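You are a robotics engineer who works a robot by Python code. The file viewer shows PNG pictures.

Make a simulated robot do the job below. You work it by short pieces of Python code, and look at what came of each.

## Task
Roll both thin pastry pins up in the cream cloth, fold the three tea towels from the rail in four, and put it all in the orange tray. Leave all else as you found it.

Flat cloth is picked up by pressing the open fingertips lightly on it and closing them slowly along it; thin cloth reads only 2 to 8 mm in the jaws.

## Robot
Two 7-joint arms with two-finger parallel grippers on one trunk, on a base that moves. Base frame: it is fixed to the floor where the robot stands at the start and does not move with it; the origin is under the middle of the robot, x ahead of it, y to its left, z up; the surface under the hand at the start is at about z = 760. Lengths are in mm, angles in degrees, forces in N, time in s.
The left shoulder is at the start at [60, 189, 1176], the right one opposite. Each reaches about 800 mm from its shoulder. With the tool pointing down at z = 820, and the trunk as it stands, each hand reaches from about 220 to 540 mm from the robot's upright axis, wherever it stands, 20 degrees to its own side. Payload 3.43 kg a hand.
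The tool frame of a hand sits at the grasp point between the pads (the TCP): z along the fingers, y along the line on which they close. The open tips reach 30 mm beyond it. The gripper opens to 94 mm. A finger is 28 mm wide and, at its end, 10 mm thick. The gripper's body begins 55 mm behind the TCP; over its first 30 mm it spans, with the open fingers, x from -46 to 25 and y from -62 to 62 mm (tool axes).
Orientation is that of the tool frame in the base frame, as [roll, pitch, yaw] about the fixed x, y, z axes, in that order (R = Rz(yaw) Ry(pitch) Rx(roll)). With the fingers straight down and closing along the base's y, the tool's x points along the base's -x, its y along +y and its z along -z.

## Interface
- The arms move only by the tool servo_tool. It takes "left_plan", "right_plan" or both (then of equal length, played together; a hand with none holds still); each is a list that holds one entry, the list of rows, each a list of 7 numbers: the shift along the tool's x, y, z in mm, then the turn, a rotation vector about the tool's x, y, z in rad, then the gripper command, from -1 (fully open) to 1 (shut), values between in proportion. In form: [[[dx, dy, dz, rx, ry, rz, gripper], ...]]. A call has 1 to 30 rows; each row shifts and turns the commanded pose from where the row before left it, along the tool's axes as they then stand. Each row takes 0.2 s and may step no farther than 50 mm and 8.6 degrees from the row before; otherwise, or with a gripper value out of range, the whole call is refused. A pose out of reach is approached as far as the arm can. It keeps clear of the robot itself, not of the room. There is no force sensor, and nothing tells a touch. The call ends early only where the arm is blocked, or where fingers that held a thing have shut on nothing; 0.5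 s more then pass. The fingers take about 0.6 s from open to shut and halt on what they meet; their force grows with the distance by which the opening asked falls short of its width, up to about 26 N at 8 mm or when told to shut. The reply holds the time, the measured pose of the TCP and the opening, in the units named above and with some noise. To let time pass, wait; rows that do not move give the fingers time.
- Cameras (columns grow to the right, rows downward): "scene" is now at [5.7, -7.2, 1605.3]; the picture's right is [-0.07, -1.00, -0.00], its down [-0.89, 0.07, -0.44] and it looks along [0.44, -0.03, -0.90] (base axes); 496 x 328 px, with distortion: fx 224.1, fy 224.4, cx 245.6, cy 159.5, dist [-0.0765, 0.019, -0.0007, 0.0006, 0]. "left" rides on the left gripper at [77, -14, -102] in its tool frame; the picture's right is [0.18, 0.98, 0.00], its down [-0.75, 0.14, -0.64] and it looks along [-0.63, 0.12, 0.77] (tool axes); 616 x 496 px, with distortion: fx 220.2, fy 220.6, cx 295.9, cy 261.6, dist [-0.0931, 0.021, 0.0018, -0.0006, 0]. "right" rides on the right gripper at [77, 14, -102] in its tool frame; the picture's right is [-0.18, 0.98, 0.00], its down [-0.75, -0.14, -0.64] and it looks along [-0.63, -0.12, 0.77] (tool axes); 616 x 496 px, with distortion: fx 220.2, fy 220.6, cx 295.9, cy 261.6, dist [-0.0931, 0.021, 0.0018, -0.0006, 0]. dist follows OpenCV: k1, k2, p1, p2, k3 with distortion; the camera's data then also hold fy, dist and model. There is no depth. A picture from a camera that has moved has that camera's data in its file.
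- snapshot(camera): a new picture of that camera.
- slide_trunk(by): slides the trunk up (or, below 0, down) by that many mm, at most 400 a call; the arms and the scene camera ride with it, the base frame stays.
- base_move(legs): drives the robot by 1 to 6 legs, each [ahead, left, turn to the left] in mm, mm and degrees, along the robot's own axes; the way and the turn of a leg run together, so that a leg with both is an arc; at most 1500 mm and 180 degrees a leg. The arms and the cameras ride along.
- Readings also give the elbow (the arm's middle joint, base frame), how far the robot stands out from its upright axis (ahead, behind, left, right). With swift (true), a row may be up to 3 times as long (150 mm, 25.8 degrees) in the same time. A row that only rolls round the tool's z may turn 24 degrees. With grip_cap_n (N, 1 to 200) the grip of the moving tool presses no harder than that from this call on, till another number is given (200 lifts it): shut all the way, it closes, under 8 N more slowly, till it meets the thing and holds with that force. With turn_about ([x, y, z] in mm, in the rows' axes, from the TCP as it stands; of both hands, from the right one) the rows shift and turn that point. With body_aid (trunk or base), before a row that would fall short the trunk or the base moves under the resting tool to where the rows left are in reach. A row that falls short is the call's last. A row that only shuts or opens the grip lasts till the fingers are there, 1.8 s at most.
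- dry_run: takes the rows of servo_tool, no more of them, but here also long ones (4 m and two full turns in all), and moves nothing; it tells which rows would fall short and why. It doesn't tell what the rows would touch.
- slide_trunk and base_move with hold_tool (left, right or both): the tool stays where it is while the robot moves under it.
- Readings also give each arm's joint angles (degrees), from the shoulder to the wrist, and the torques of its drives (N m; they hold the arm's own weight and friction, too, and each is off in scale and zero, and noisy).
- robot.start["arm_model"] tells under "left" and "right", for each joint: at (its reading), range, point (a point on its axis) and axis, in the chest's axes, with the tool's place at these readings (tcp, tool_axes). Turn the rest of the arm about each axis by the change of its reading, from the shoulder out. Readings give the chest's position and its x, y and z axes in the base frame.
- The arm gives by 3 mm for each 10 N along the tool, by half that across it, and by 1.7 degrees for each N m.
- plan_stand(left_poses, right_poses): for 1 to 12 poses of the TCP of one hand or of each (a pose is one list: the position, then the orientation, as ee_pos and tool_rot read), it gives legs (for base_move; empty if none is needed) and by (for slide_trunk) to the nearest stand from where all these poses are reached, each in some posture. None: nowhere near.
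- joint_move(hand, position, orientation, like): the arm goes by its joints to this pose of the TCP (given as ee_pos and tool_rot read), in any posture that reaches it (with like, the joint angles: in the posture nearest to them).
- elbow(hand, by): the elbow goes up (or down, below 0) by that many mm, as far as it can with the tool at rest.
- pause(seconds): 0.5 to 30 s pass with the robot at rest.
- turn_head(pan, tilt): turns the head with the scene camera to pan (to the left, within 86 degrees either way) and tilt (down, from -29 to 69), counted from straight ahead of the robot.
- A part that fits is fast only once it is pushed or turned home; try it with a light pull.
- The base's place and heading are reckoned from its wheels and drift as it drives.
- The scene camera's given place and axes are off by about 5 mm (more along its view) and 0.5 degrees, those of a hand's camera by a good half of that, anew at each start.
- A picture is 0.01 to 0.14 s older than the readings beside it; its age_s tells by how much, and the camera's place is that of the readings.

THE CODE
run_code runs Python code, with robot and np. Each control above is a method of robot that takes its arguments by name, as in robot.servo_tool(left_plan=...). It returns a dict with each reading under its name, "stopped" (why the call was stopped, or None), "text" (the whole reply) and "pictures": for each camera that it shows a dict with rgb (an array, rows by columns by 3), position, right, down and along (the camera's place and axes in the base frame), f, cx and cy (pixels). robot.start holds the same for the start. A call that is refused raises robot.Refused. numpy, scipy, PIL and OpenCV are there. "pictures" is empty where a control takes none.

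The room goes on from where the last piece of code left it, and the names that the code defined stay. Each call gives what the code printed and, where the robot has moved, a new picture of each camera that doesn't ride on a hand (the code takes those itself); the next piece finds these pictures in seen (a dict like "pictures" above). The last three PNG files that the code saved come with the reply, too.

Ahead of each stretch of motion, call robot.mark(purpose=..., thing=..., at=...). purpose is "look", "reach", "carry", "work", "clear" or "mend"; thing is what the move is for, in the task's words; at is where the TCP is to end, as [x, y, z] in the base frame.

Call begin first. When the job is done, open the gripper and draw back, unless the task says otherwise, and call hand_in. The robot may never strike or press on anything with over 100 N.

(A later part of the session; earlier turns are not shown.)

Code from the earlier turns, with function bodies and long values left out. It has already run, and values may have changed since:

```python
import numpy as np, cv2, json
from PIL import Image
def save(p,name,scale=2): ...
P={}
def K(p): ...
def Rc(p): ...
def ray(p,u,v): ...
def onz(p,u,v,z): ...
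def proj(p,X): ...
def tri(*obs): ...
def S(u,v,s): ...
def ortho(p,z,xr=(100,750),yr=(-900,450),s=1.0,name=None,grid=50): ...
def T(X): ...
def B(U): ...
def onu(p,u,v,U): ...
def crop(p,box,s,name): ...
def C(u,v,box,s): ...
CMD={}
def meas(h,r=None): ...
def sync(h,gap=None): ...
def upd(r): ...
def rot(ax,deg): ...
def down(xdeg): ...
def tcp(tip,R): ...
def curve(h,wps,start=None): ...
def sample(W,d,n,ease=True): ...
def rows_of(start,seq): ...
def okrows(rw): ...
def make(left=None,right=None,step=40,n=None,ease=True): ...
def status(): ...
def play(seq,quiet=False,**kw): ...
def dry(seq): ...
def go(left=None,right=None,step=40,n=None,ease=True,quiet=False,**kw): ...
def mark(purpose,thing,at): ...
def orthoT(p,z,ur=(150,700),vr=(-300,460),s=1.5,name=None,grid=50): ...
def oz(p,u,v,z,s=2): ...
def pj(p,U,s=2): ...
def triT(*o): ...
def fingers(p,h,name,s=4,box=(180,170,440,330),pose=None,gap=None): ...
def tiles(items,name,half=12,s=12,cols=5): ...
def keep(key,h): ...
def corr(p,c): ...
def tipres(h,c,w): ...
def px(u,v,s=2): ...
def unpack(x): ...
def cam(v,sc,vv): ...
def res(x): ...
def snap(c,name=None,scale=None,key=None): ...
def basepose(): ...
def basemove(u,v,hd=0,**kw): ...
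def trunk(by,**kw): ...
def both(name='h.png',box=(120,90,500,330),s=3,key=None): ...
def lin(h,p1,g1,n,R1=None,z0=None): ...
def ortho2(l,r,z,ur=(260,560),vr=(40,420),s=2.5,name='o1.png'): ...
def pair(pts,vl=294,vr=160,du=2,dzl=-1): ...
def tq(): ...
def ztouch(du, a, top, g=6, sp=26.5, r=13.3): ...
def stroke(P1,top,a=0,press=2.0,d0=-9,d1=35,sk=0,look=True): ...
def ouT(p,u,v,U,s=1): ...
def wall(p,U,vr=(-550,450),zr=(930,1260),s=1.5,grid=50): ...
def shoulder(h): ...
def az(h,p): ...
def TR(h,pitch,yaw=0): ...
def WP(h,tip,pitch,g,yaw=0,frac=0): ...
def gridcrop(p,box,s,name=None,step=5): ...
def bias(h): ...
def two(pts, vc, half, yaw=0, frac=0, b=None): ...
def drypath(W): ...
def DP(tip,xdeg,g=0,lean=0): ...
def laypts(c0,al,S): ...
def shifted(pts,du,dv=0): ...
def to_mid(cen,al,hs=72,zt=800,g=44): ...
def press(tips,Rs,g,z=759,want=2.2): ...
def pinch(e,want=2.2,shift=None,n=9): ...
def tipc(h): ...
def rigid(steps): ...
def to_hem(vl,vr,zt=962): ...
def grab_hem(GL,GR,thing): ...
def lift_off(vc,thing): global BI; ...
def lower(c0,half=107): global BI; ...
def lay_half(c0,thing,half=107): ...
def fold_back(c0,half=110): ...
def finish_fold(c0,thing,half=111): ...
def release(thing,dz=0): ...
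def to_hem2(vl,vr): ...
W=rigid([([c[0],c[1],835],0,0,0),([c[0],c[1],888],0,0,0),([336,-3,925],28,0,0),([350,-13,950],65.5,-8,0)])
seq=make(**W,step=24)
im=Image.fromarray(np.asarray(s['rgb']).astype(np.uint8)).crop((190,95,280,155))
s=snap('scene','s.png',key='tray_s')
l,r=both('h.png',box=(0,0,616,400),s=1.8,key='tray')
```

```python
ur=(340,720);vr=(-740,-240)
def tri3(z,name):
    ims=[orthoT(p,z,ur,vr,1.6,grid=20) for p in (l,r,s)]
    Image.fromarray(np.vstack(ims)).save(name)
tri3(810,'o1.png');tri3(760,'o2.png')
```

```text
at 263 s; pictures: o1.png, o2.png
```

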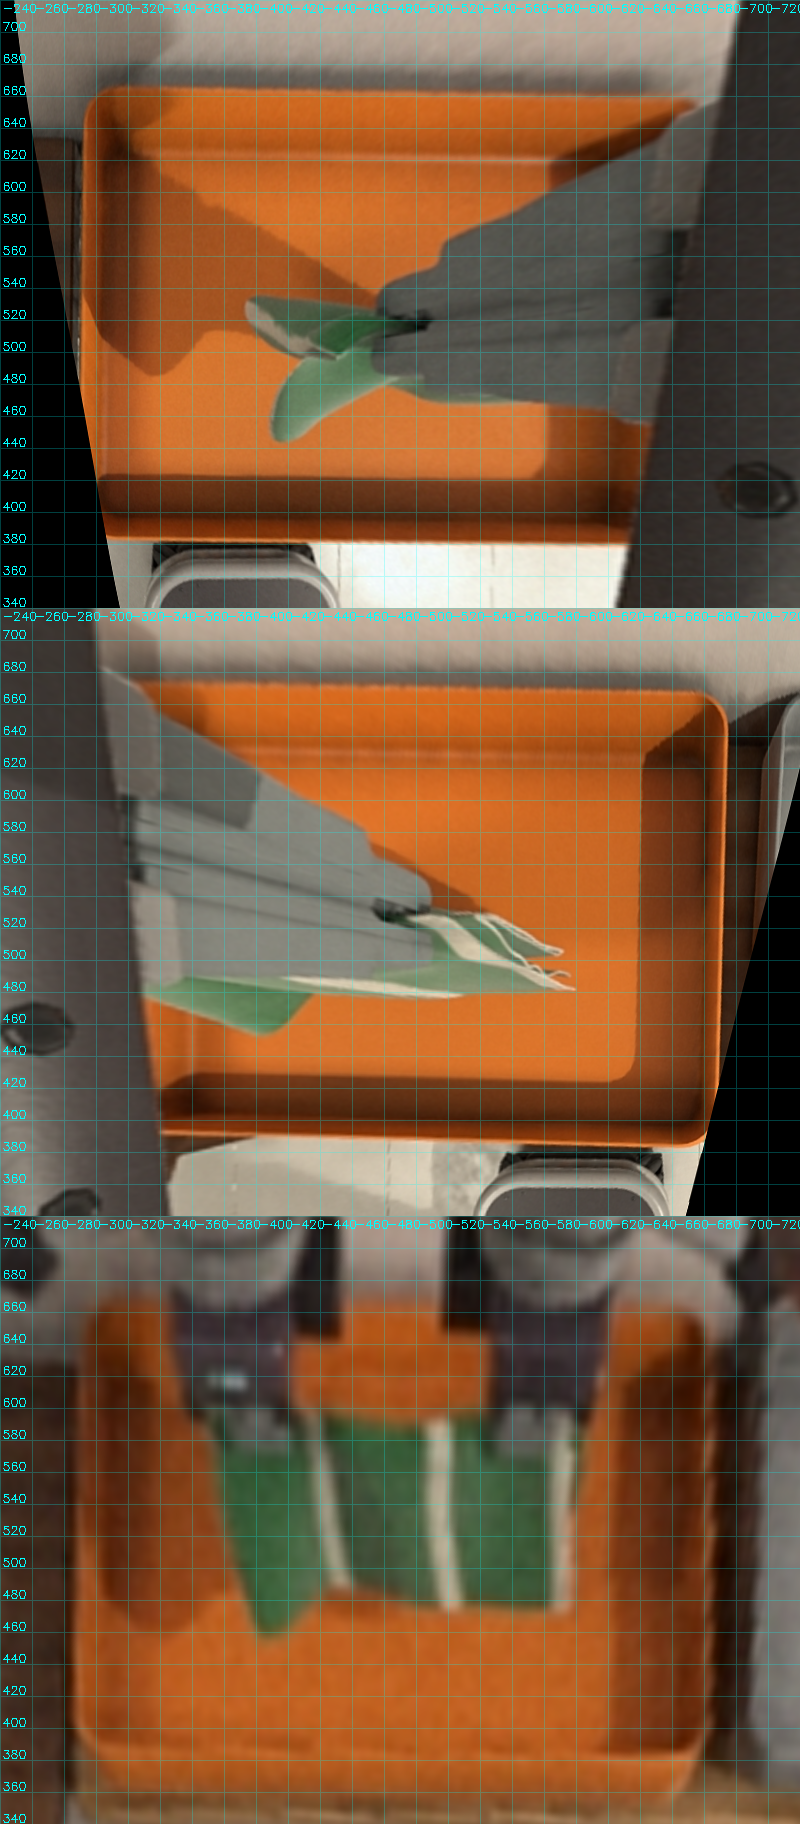

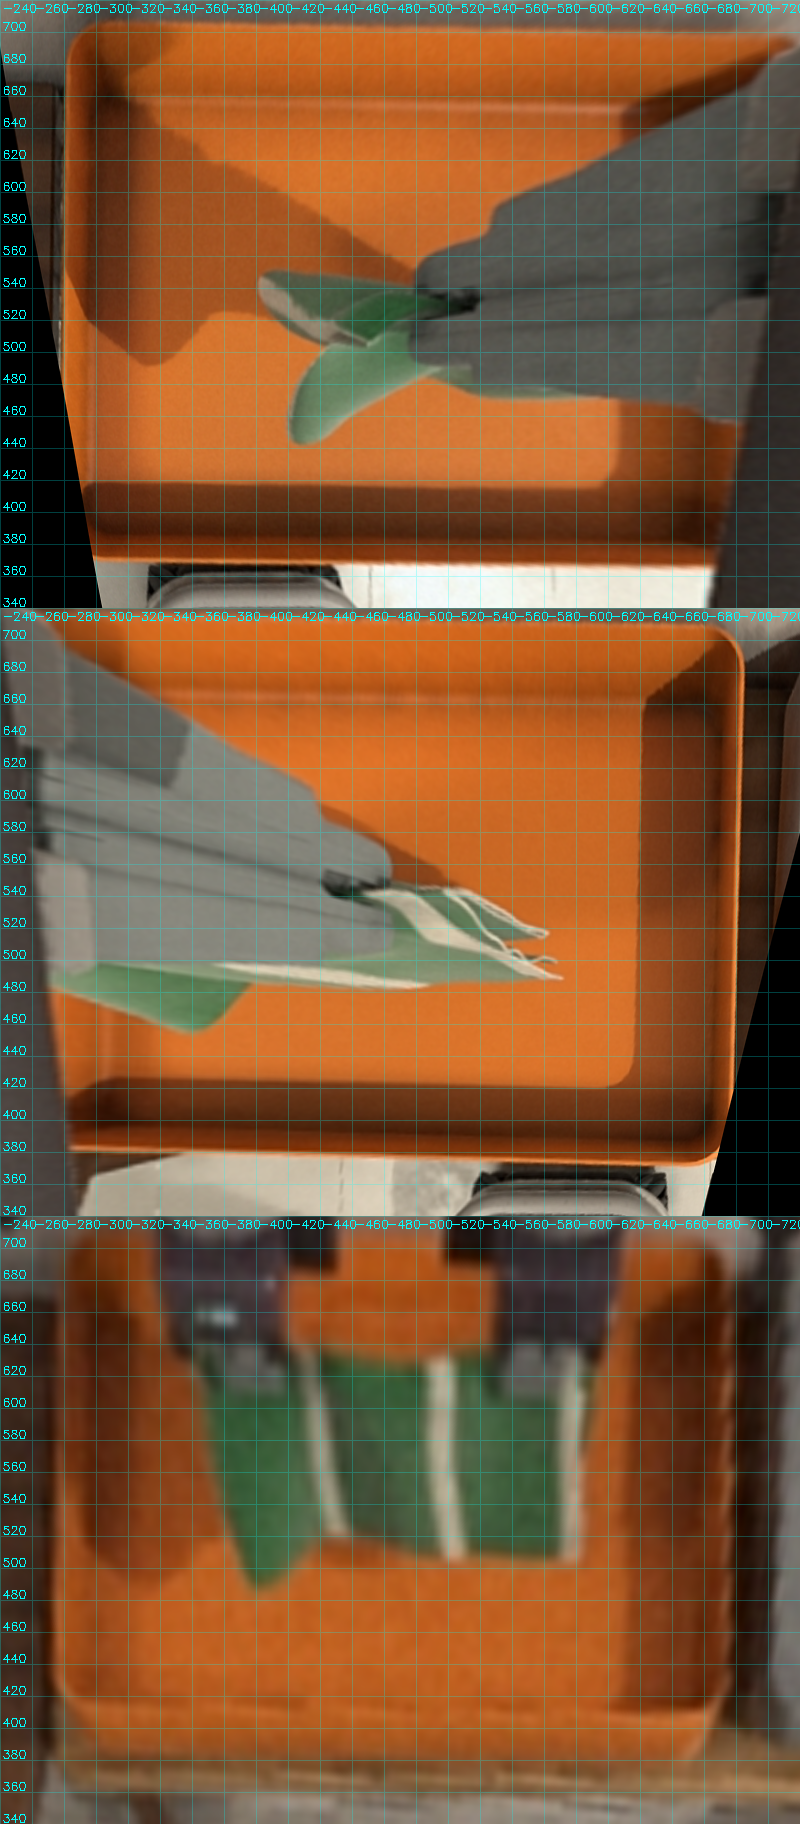

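```python
c=(tipc('left')+tipc('right'))/2;print(c)
W=rigid([([570,-483,935],0,-11,0),([628,-478,880],0,-21,0)])
seq=make(**W,step=26);t=dry(seq)
if 'every row' in t:
    mark('carry','green tea towel',W['right'][-1][0]);play(seq)
    s=snap('scene');crop(s,(180,85,300,175),8,'c.png')
    l,r=both('h.png',box=(60,0,560,360),s=2)
```

```text
[ 480.6  -490.82  949.55]
8 rows: every row is in reach
["left joints allow a turn about the tool's z of: [120.0, -240.0]", "right joints allow a turn about the tool's z of: [230.0, -120.0]"]
left tcp [ 613.11 -409.01  906.2 ] err [ 0.7  -1.29 -0.01] aerr 0.2 gap 3.8 q [-12.7, 57.9, 20.3, 60.1, -25.1, 14.6, -57.1]
right tcp [ 614.44 -550.46  905.4 ] err [ 0.04 -1.9  -0.81] aerr 0.4 gap 3.8 q [-14.2, 54.0, 32.8, 47.5, -21.0, 18.4, -54.8]
t 265.3 base [ -39.58 -491.69] -16.2 chest z 1182.3
at 266 s; pictures: scene, c.png, h.png
```

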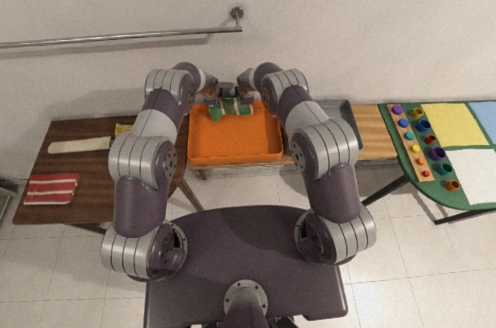

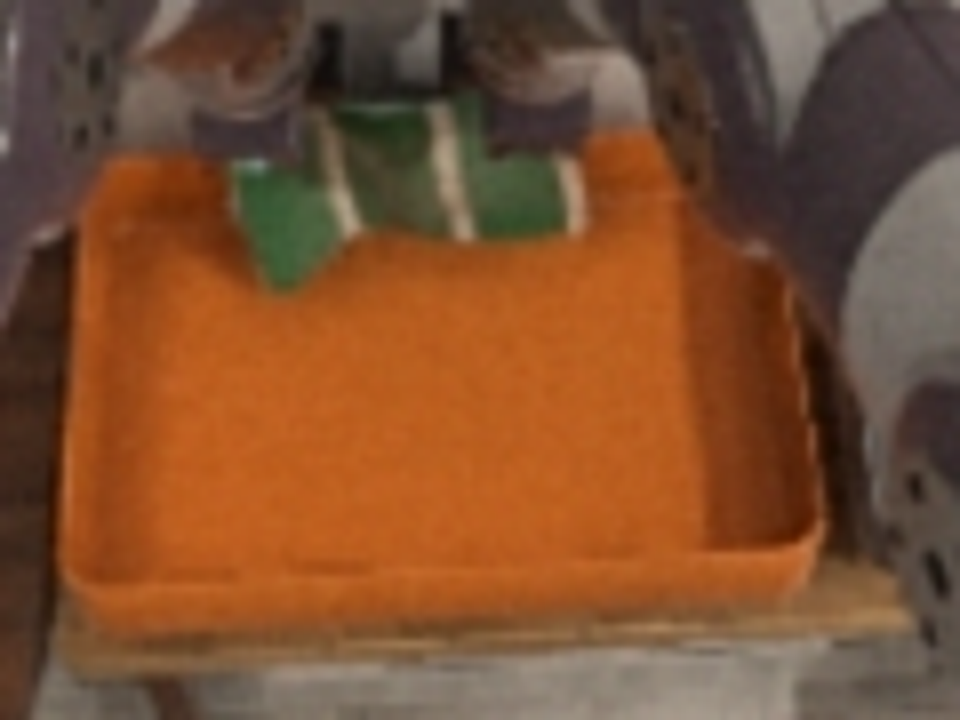

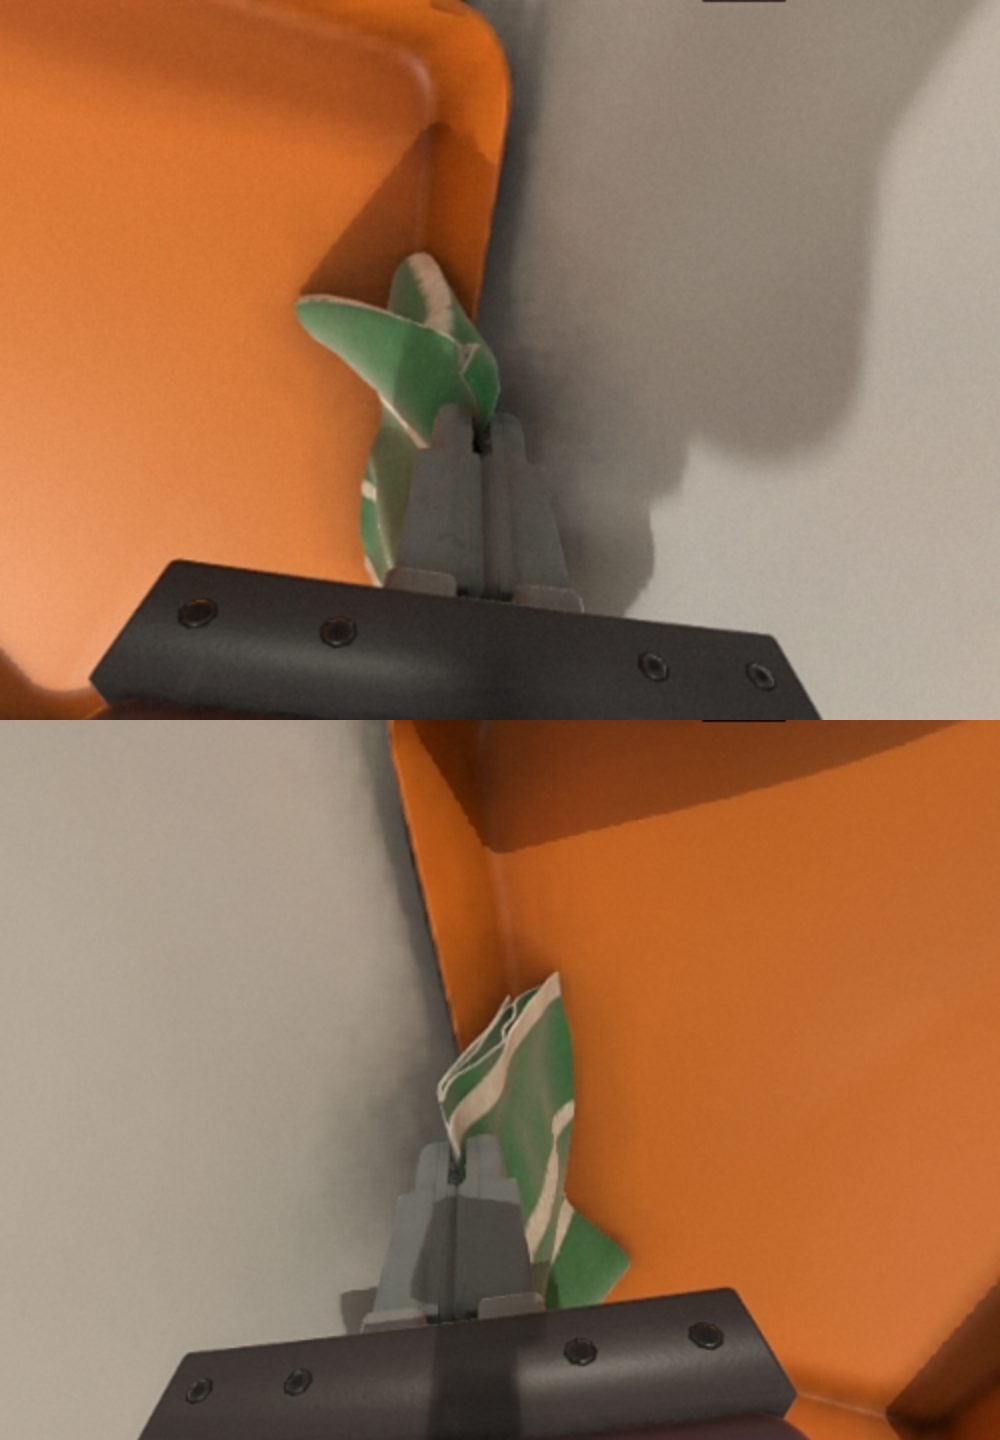

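```python
print('near-left corner',triT((l,297/2+60,305/2,1),(r,630/2+60,(1262-720)/2,1)), triT((l,297/2+60,305/2,1),(s,180+283/8,85+292/8,1)))
print('right corner',triT((r,558/2+60,(972-720)/2,1),(s,180+587/8,85+234/8,1)))
# right wall's shadow meets far wall: seen by the right camera twice
print('shadow foot',triT((r,495/2+60,(852-720)/2,1),(P['trayr'],322/1.8,(938-720)/1.8,1)))
ur=(520,700);vr=(-720,-260)
ims=[orthoT(p,750,ur,vr,2.2,grid=20) for p in (P['trayl'],l,P['trayr'],r)]
Image.fromarray(np.vstack(ims)).save('o1.png')
```

```text
near-left corner (array([ 602.2 , -398.58,  753.8 ]), [1.9, 1.9]) (array([ 600.97, -399.36,  755.3 ]), [1.6, 1.6])
right corner (array([ 642.3 , -584.65,  739.9 ]), [0.7, 0.7])
shadow foot (array([ 663.43, -641.18,  748.2 ]), [0.8, 0.8])
at 266 s; pictures: o1.png
```

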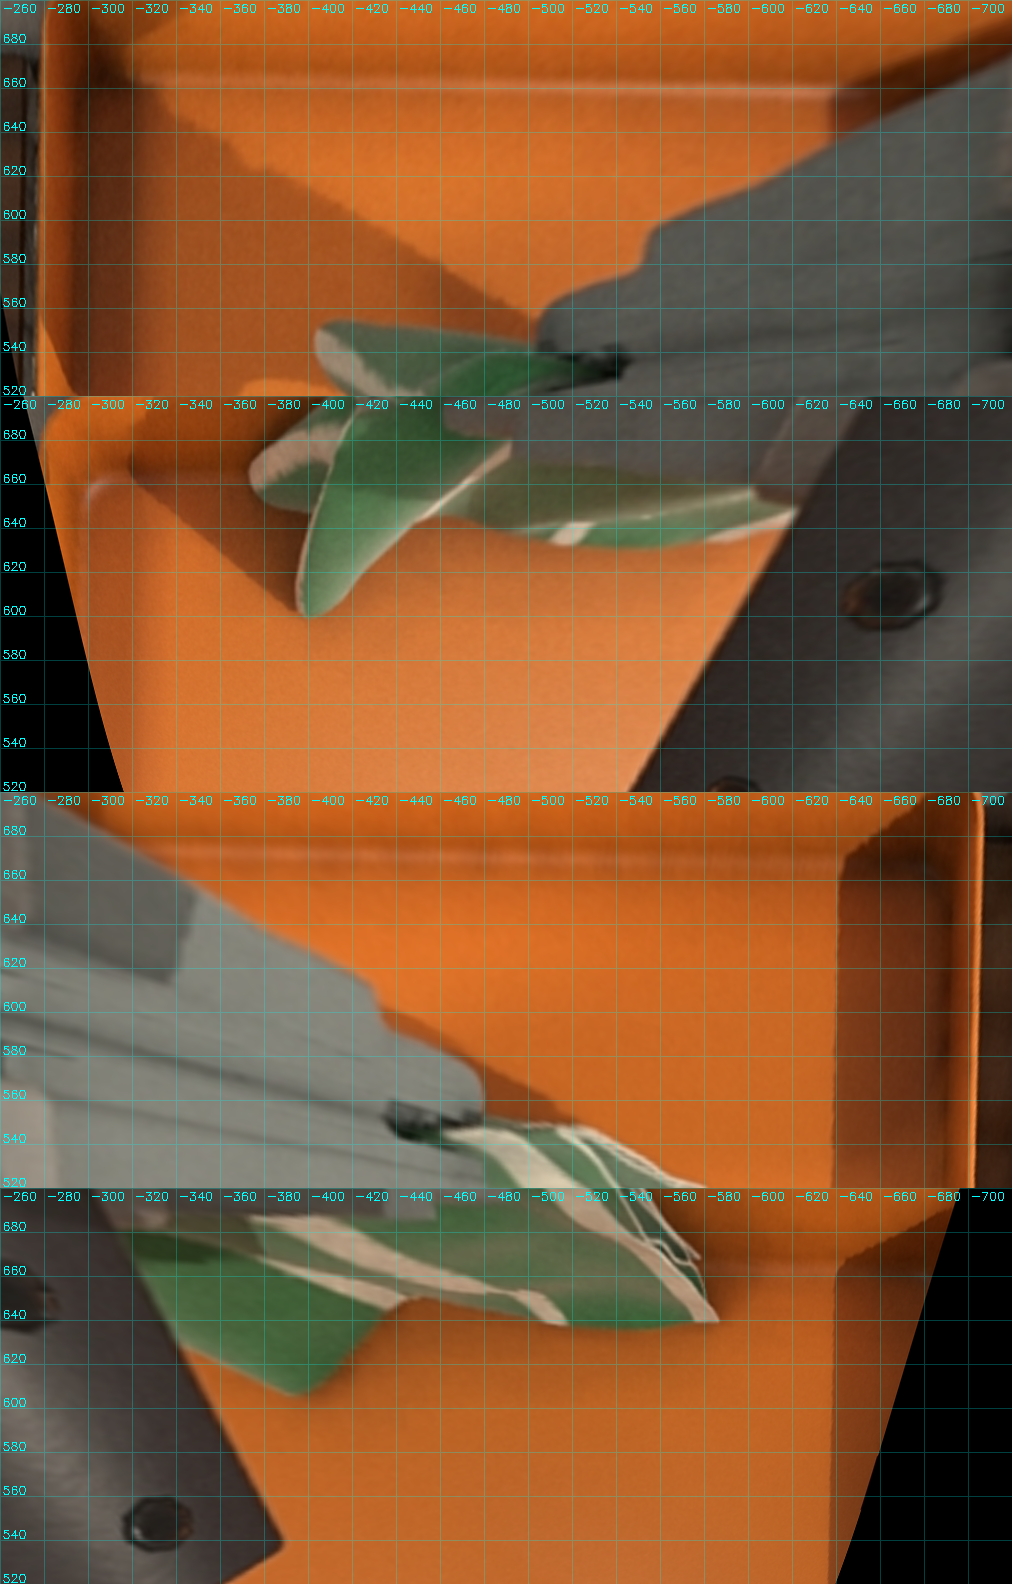

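```python
ZF=750
W=rigid([([602,-482,874],0,0,0),([570,-487,853],0,2,0),([535,-491,820],0,7,0),([505,-493,787],0,12,0),([486,-493,764],0,16,0)])
seq=make(**W,step=16);t=dry(seq)
if 'every row' in t:
    mark('work','green tea towel',W['right'][-1][0]);play(seq)
    s=snap('scene');crop(s,(180,85,300,175),8,'c.png')
    l,r=both('h.png',box=(60,0,560,360),s=2)
```

```text
13 rows: every row is in reach
["left joints allow a turn about the tool's z of: [130.0, -240.0]", "right joints allow a turn about the tool's z of: [230.0, -140.0]"]
left tcp [ 481.39 -424.15  796.  ] err [ 3.18 -1.53  2.78] aerr 0.4 gap 4.6 q [-16.8, 60.2, 26.6, 71.6, -24.2, 9.3, -52.1]
right tcp [ 483.19 -563.68  796.4 ] err [ 3.   -0.23  3.18] aerr 0.8 gap 5.0 q [-15.3, 54.0, 40.3, 61.4, -17.4, 11.2, -55.5]
t 268.8 base [ -39.49 -491.66] -16.2 chest z 1182.4
at 269 s; pictures: scene, c.png, h.png
```

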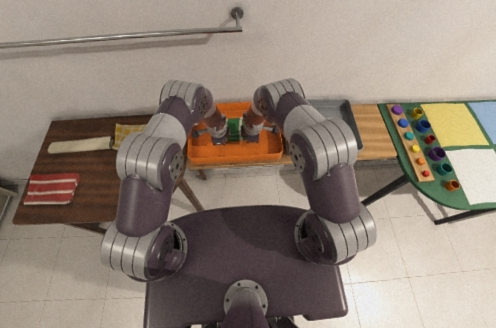

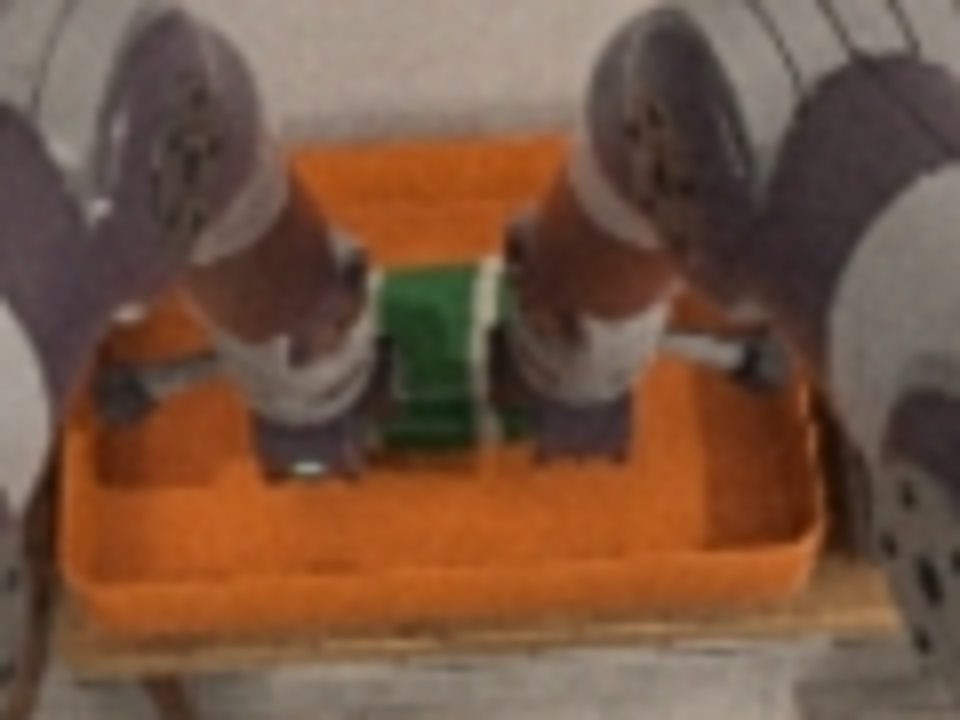

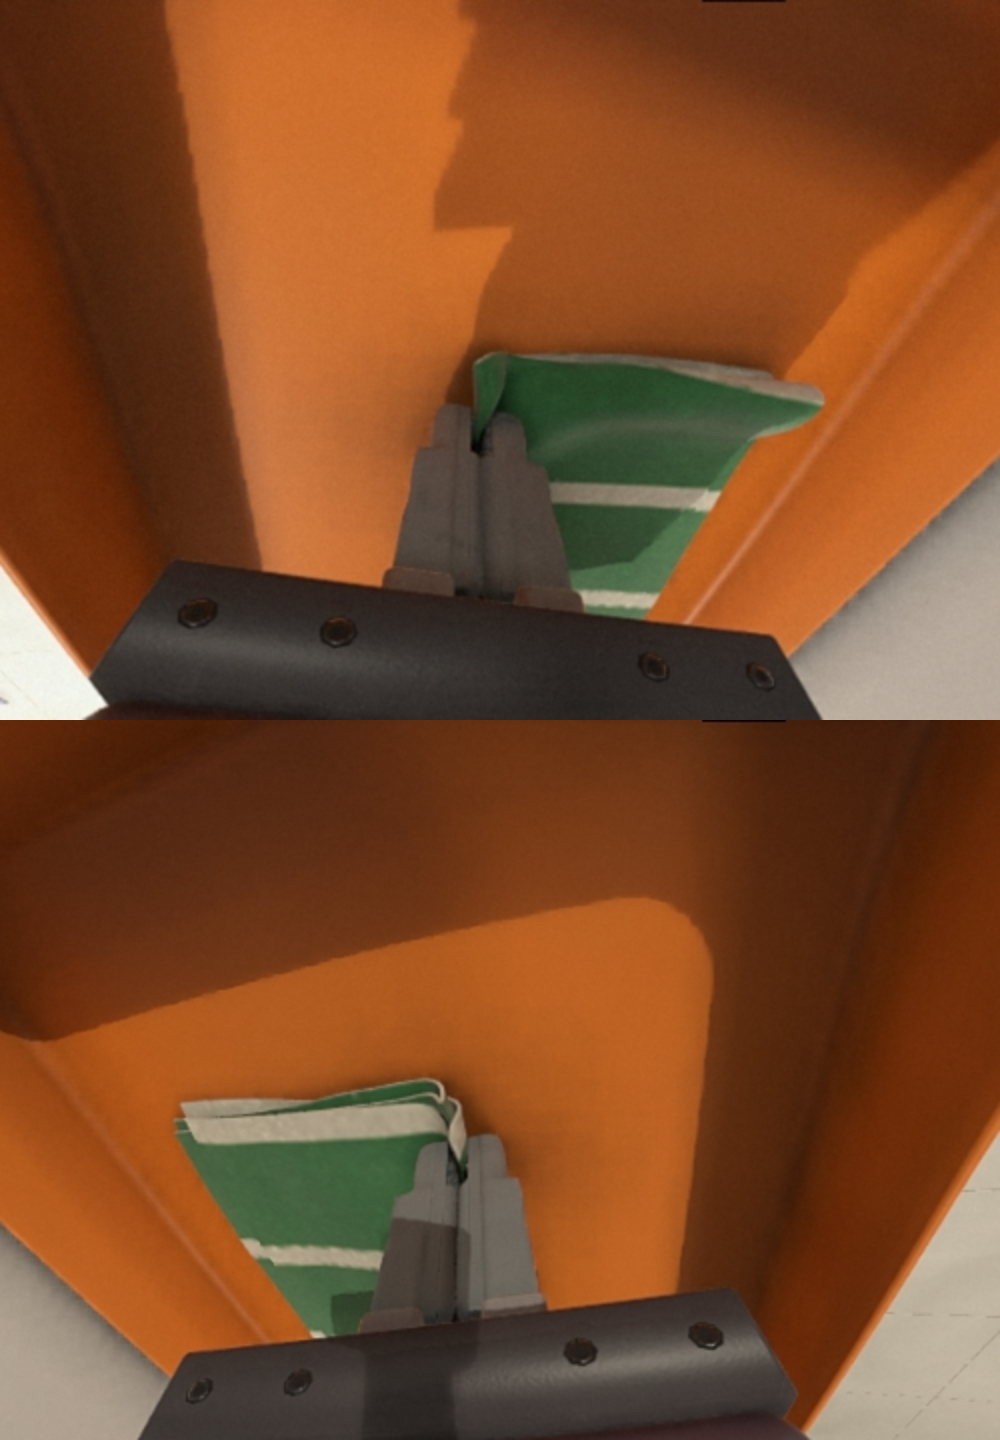

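```python
c=(tipc('left')+tipc('right'))/2;print(c)
W=rigid([(c+[-8,0,6],0,0,22)]);mark('clear','green tea towel',[484,-563,878]);go(**W,n=2,quiet=True)
W=rigid([(c+[-28,0,11],0,0,28),(c+[-32,0,37],0,2,36),([484,-493,850],0,7,48)]);go(**W,step=22)
s=snap('scene');crop(s,(180,85,300,175),8,'c.png')
l,r=both('h.png',box=(60,0,560,360),s=2)
ortho2(l,r,764,ur=(420,700),vr=(-660,-320),s=2.5)
```

```text
[ 486. -493.  764.]
["left joints allow a turn about the tool's z of: [140.0, -240.0]", "right joints allow a turn about the tool's z of: [230.0, -150.0]"]
["left joints allow a turn about the tool's z of: [100.0, -240.0]", "right joints allow a turn about the tool's z of: [240.0, -100.0]"]
left tcp [ 480.37 -424.24  880.3 ] err [ 0.55 -1.67  0.47] aerr 0.4 gap 48.5 q [-16.1, 53.4, 15.3, 81.4, -4.9, 23.8, -72.0]
right tcp [ 481.36 -564.53  879.4 ] err [-0.44 -1.13 -0.43] aerr 0.4 gap 49.0 q [-14.4, 45.4, 32.2, 69.6, -2.8, 26.7, -70.7]
t 271.5 base [ -39.58 -491.69] -16.2 chest z 1182.2
at 272 s; pictures: scene, c.png, h.png, o1.png
```

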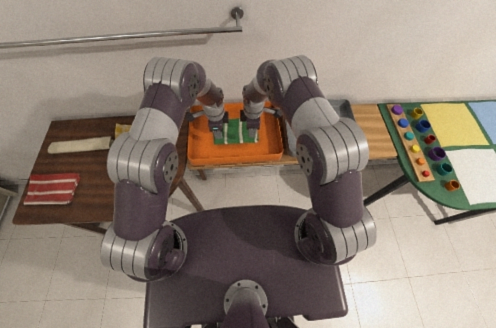

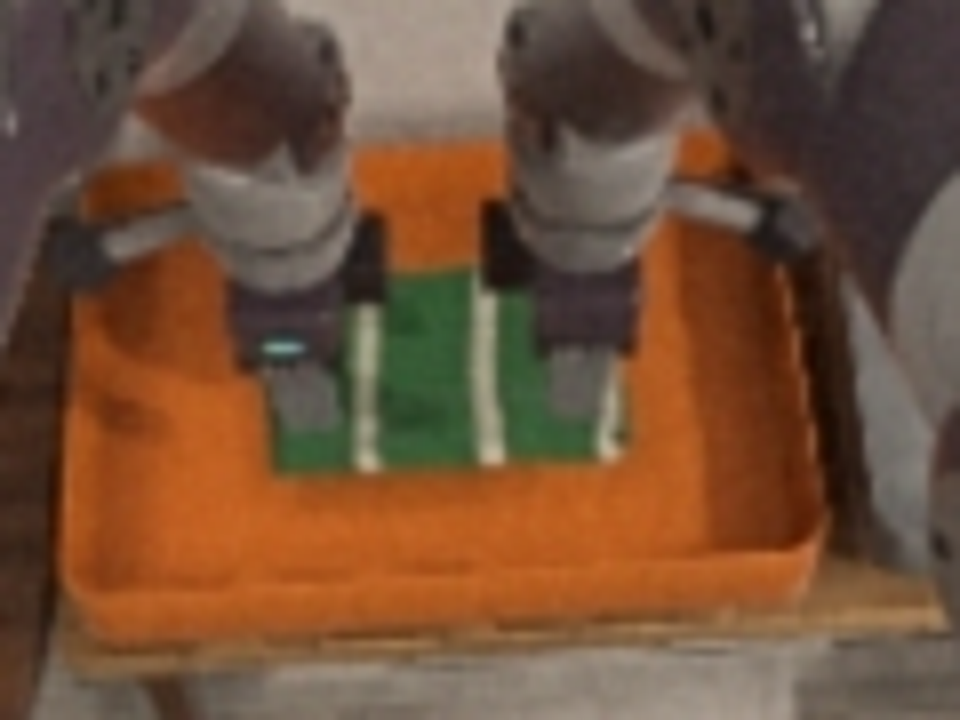

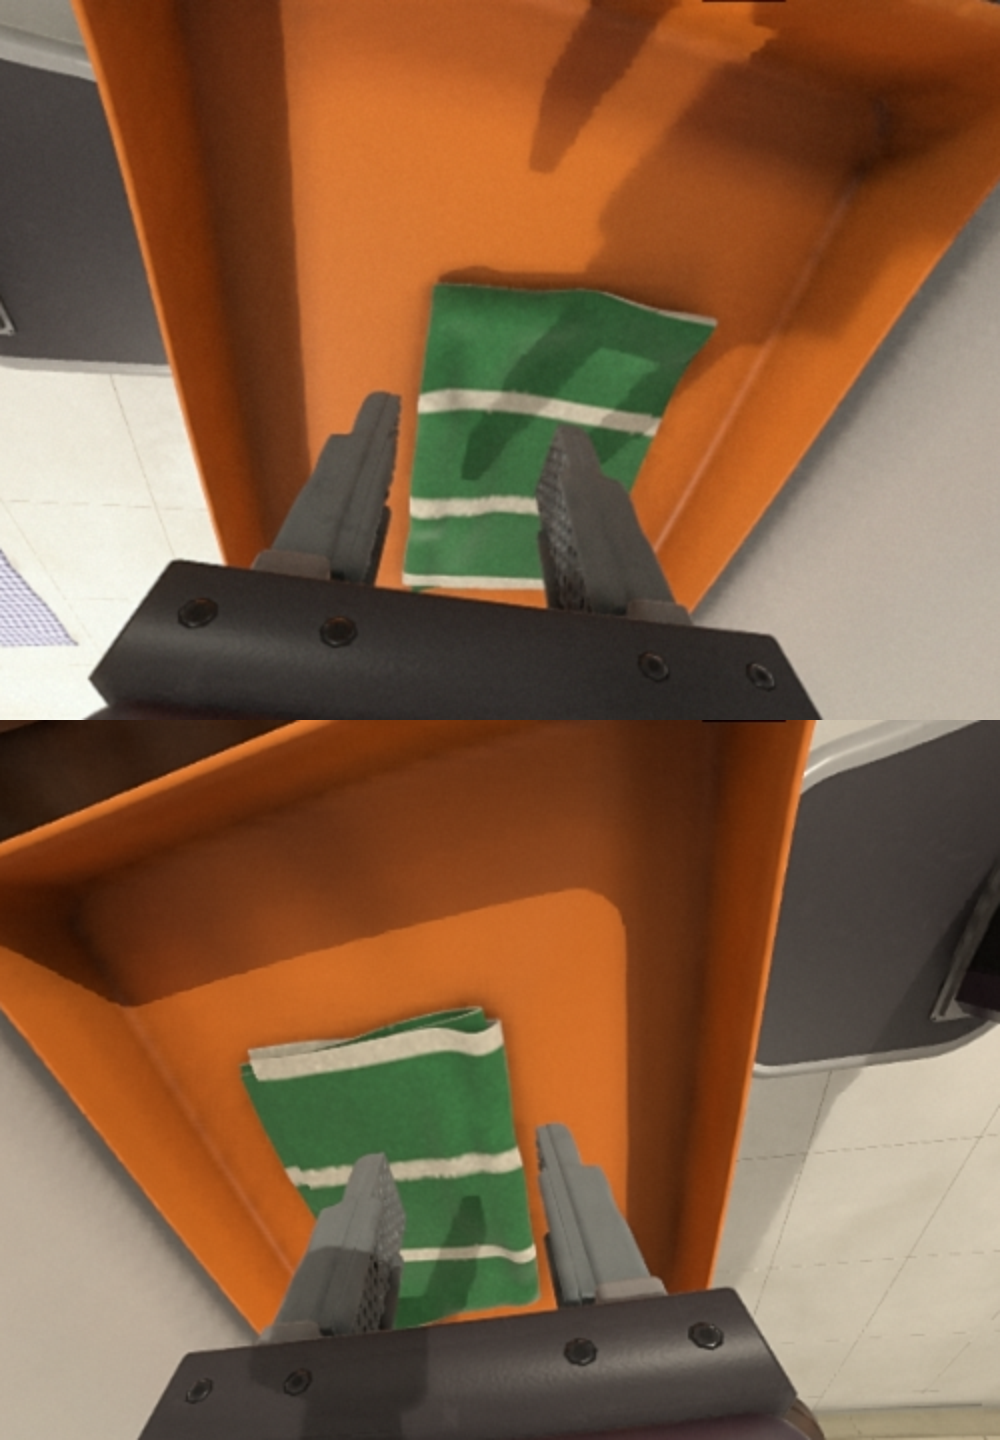

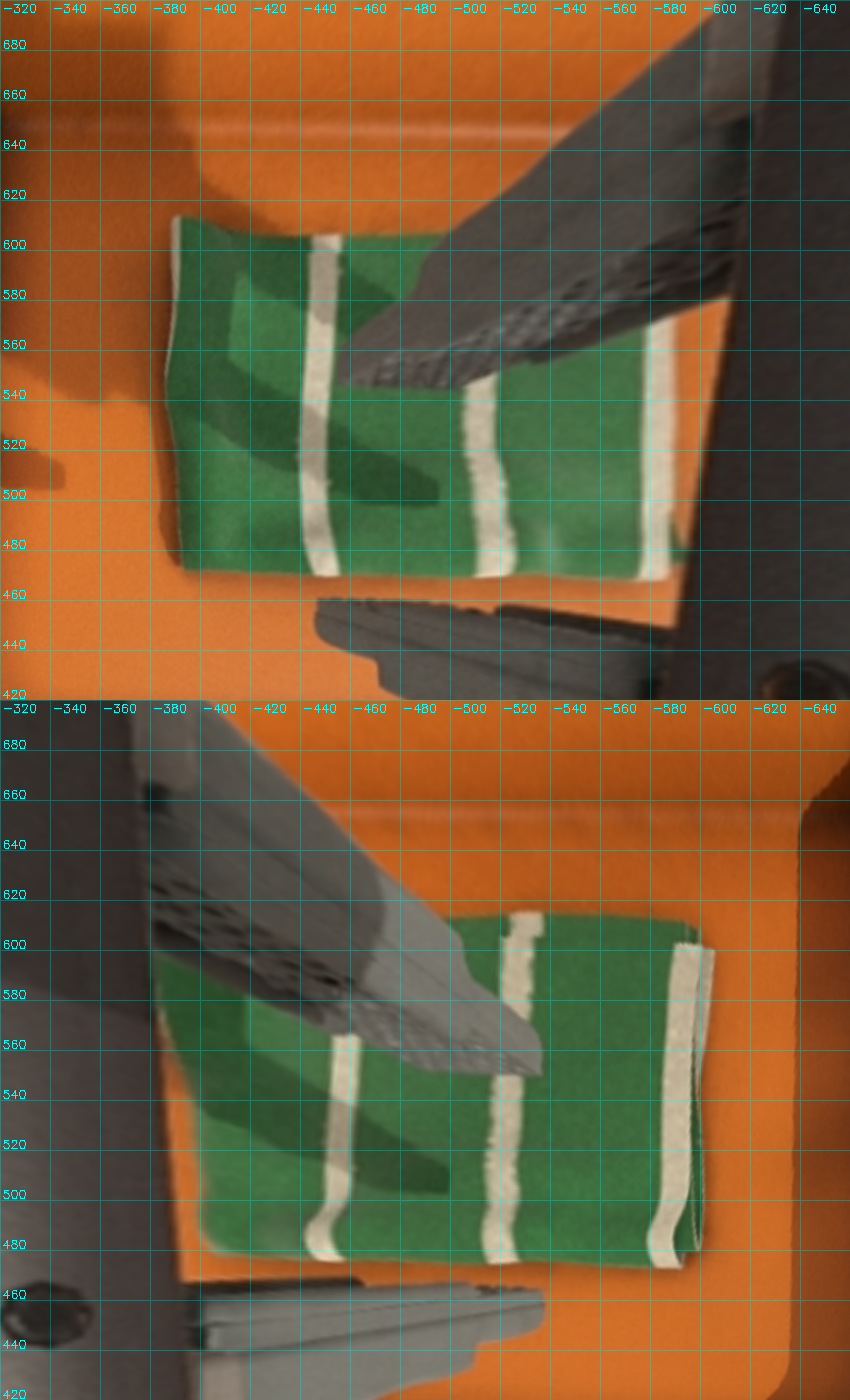

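```python
mark('reach','yellow tea towel',[484,-108,880])
basemove(-41,-38)
s=snap('scene','s.png')
l,r=both('h.png',box=(60,0,560,360),s=2,key='y0')
ortho2(l,r,764,ur=(420,700),vr=(-210,130),s=2.5)
```

```text
leg [ -0.2 453.7  -0.3] None
left tcp [475.15  22.58 879.8 ] err [0. 0. 0.] aerr 0.0 gap 48.5 q [-16.0, 53.4, 15.3, 81.3, -4.3, 23.8, -72.6]
right tcp [ 475.47 -117.92  879.4 ] err [0. 0. 0.] aerr 0.0 gap 49.0 q [-14.3, 45.4, 32.2, 69.6, -2.9, 26.6, -70.6]
t 274.4 base [-42.48 -38.97] -16.4 chest z 1182.1
at 274 s; pictures: scene, s.png, h.png, o1.png
```

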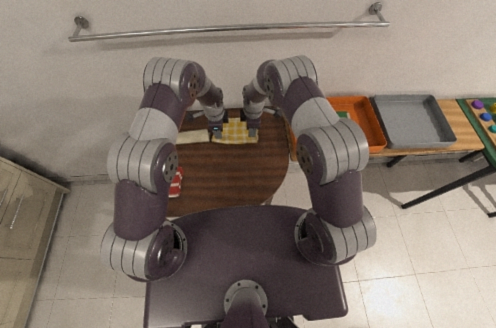

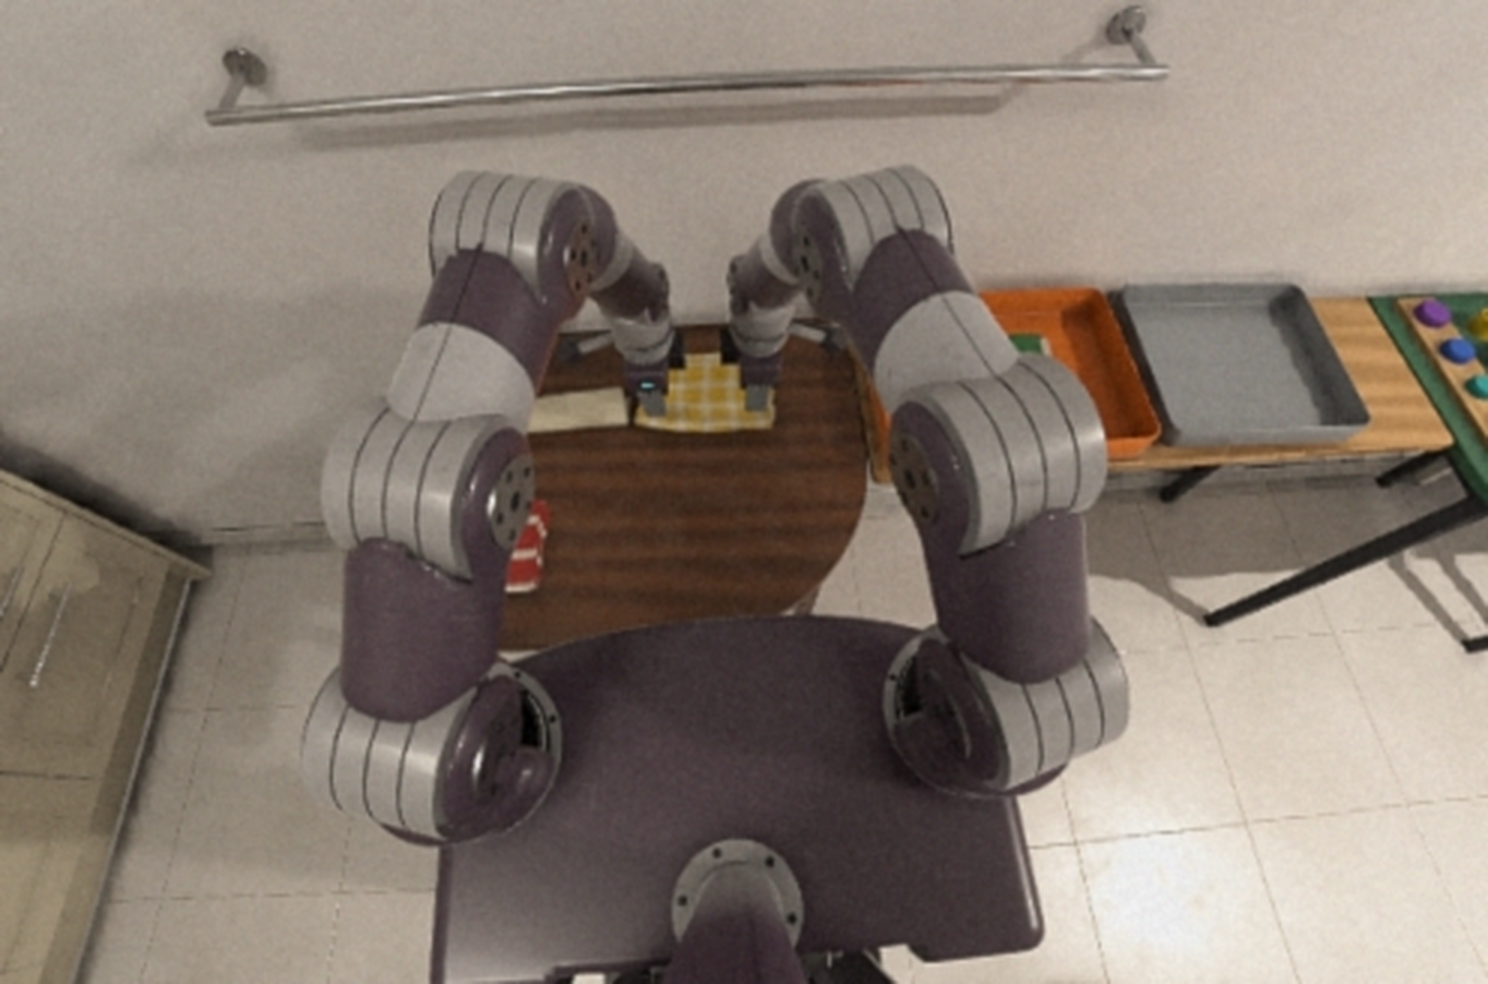

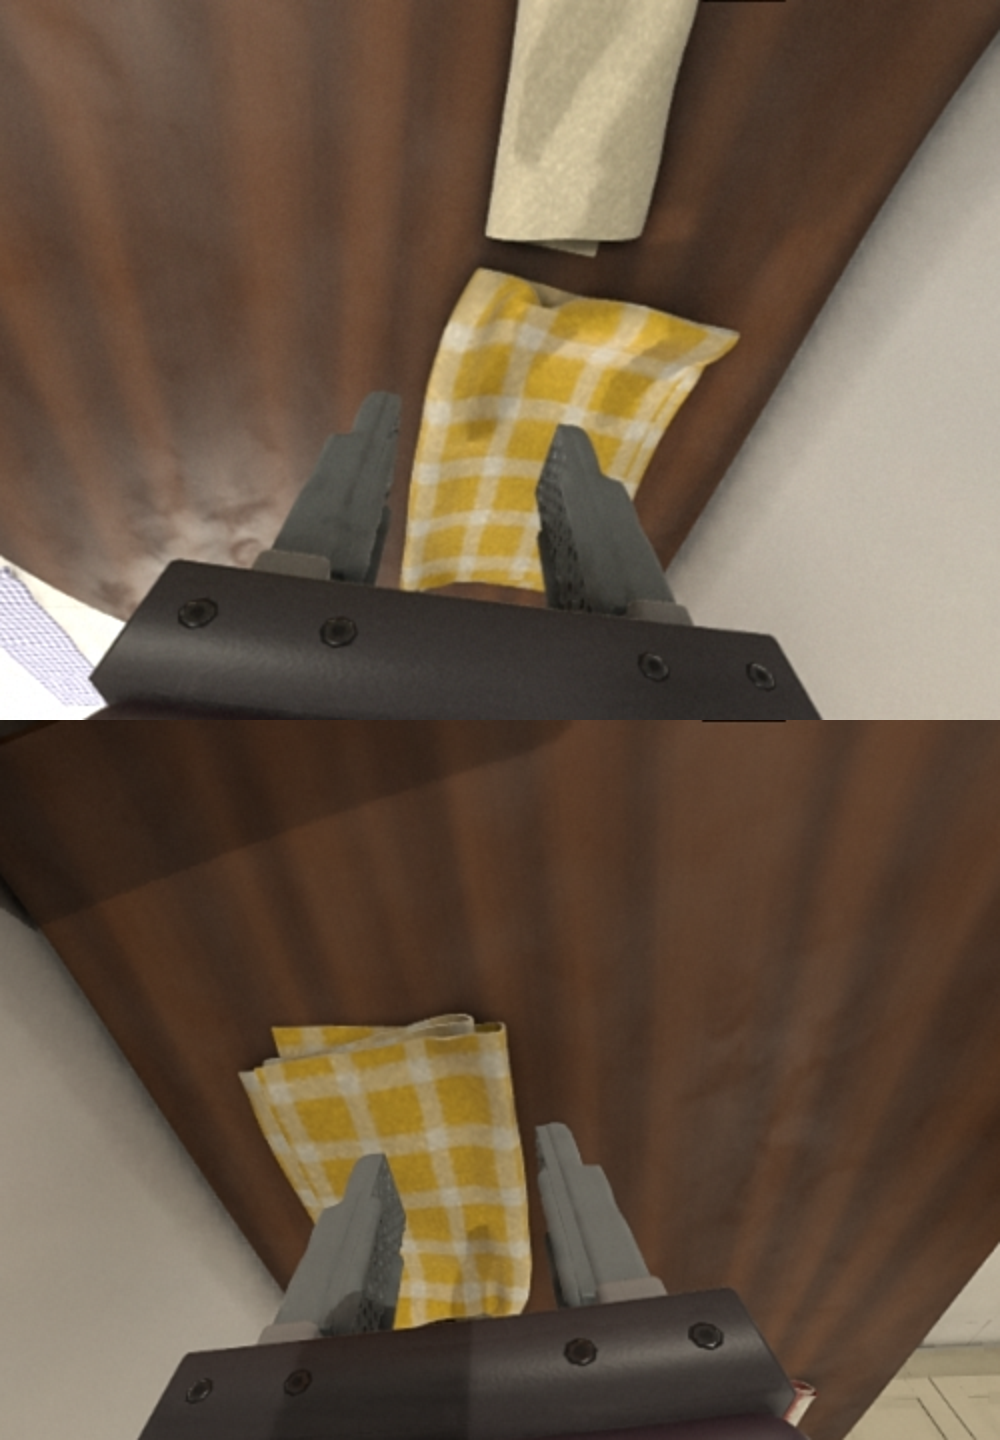

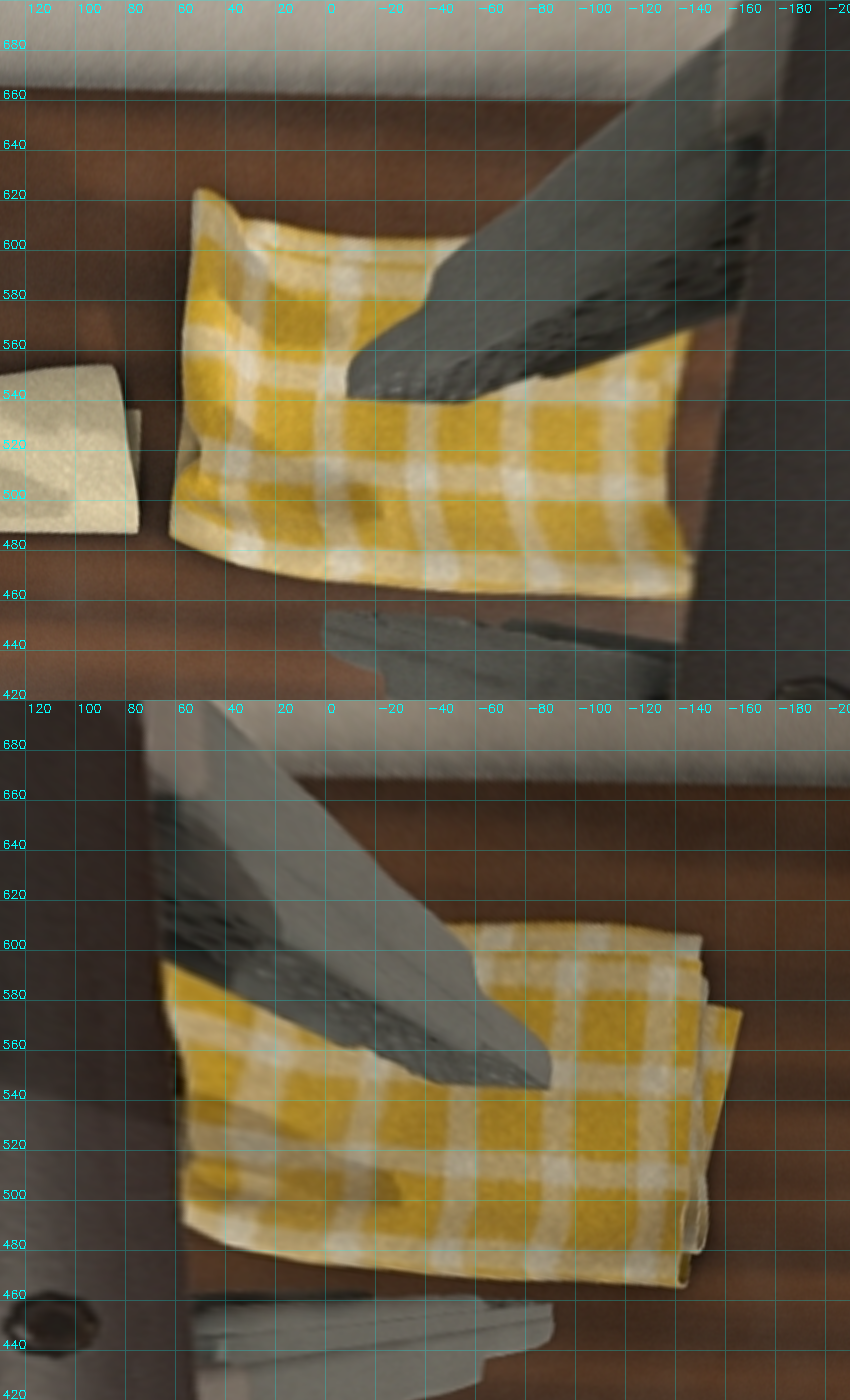

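```python
Rs={h:CMD[h][1].copy() for h in ('left','right')}
for h in Rs: print(Rs[h].round(3))
RLt=rot('v',-6)@down(88.5);RRt=rot('v',-6)@down(-91.5);print(RLt.round(3))
tips={'left':(487,25),'right':(483,-113)};Rs={'left':RLt,'right':RRt}
mark('reach','yellow tea towel',[480,-113,790])
go(**{h:[(tcp([*tips[h],800],Rs[h]),Rs[h],48),(tcp([*tips[h],775],Rs[h]),Rs[h],48)] for h in tips},step=22,quiet=True)
e=press(tips,Rs,48,z=759)
status()
l,r=both('h.png',box=(120,100,500,330),s=2.6)
```

```text
[[ 0.04  0.99  0.11]
 [ 1.   -0.05  0.  ]
 [ 0.01  0.11 -0.99]]
[[-0.05 -0.99  0.1 ]
 [-1.    0.05  0.01]
 [-0.01 -0.1  -0.99]]
[[ 0.03  0.99  0.1 ]
 [ 1.   -0.03  0.  ]
 [ 0.    0.1  -0.99]]
["left joints allow a turn about the tool's z of: [100.0, -240.0]", "right joints allow a turn about the tool's z of: [240.0, -100.0]"]
["left joints allow a turn about the tool's z of: [100.0, -240.0]", "right joints allow a turn about the tool's z of: [240.0, -100.0]"]
press err {'left': np.float64(2.1643431389518355), 'right': np.float64(1.2643431389518582)} touch z {'left': np.float64(761.0), 'right': np.float64(760.1)}
left tcp [484.17  25.25 791.  ] err [0.07 1.59 1.83] aerr 0.3 gap 48.5 q [-15.5, 69.0, 15.0, 68.9, -4.5, 21.5, -71.7]
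right tcp [ 479.58 -113.47  790.1 ] err [-0.45  1.09  1.33] aerr 0.1 gap 49.0 q [-14.7, 61.6, 31.0, 58.9, -4.1, 22.6, -70.4]
t 276.8 base [-42.54 -38.78] -16.4 chest z 1182.1
at 277 s; pictures: scene, h.png
```

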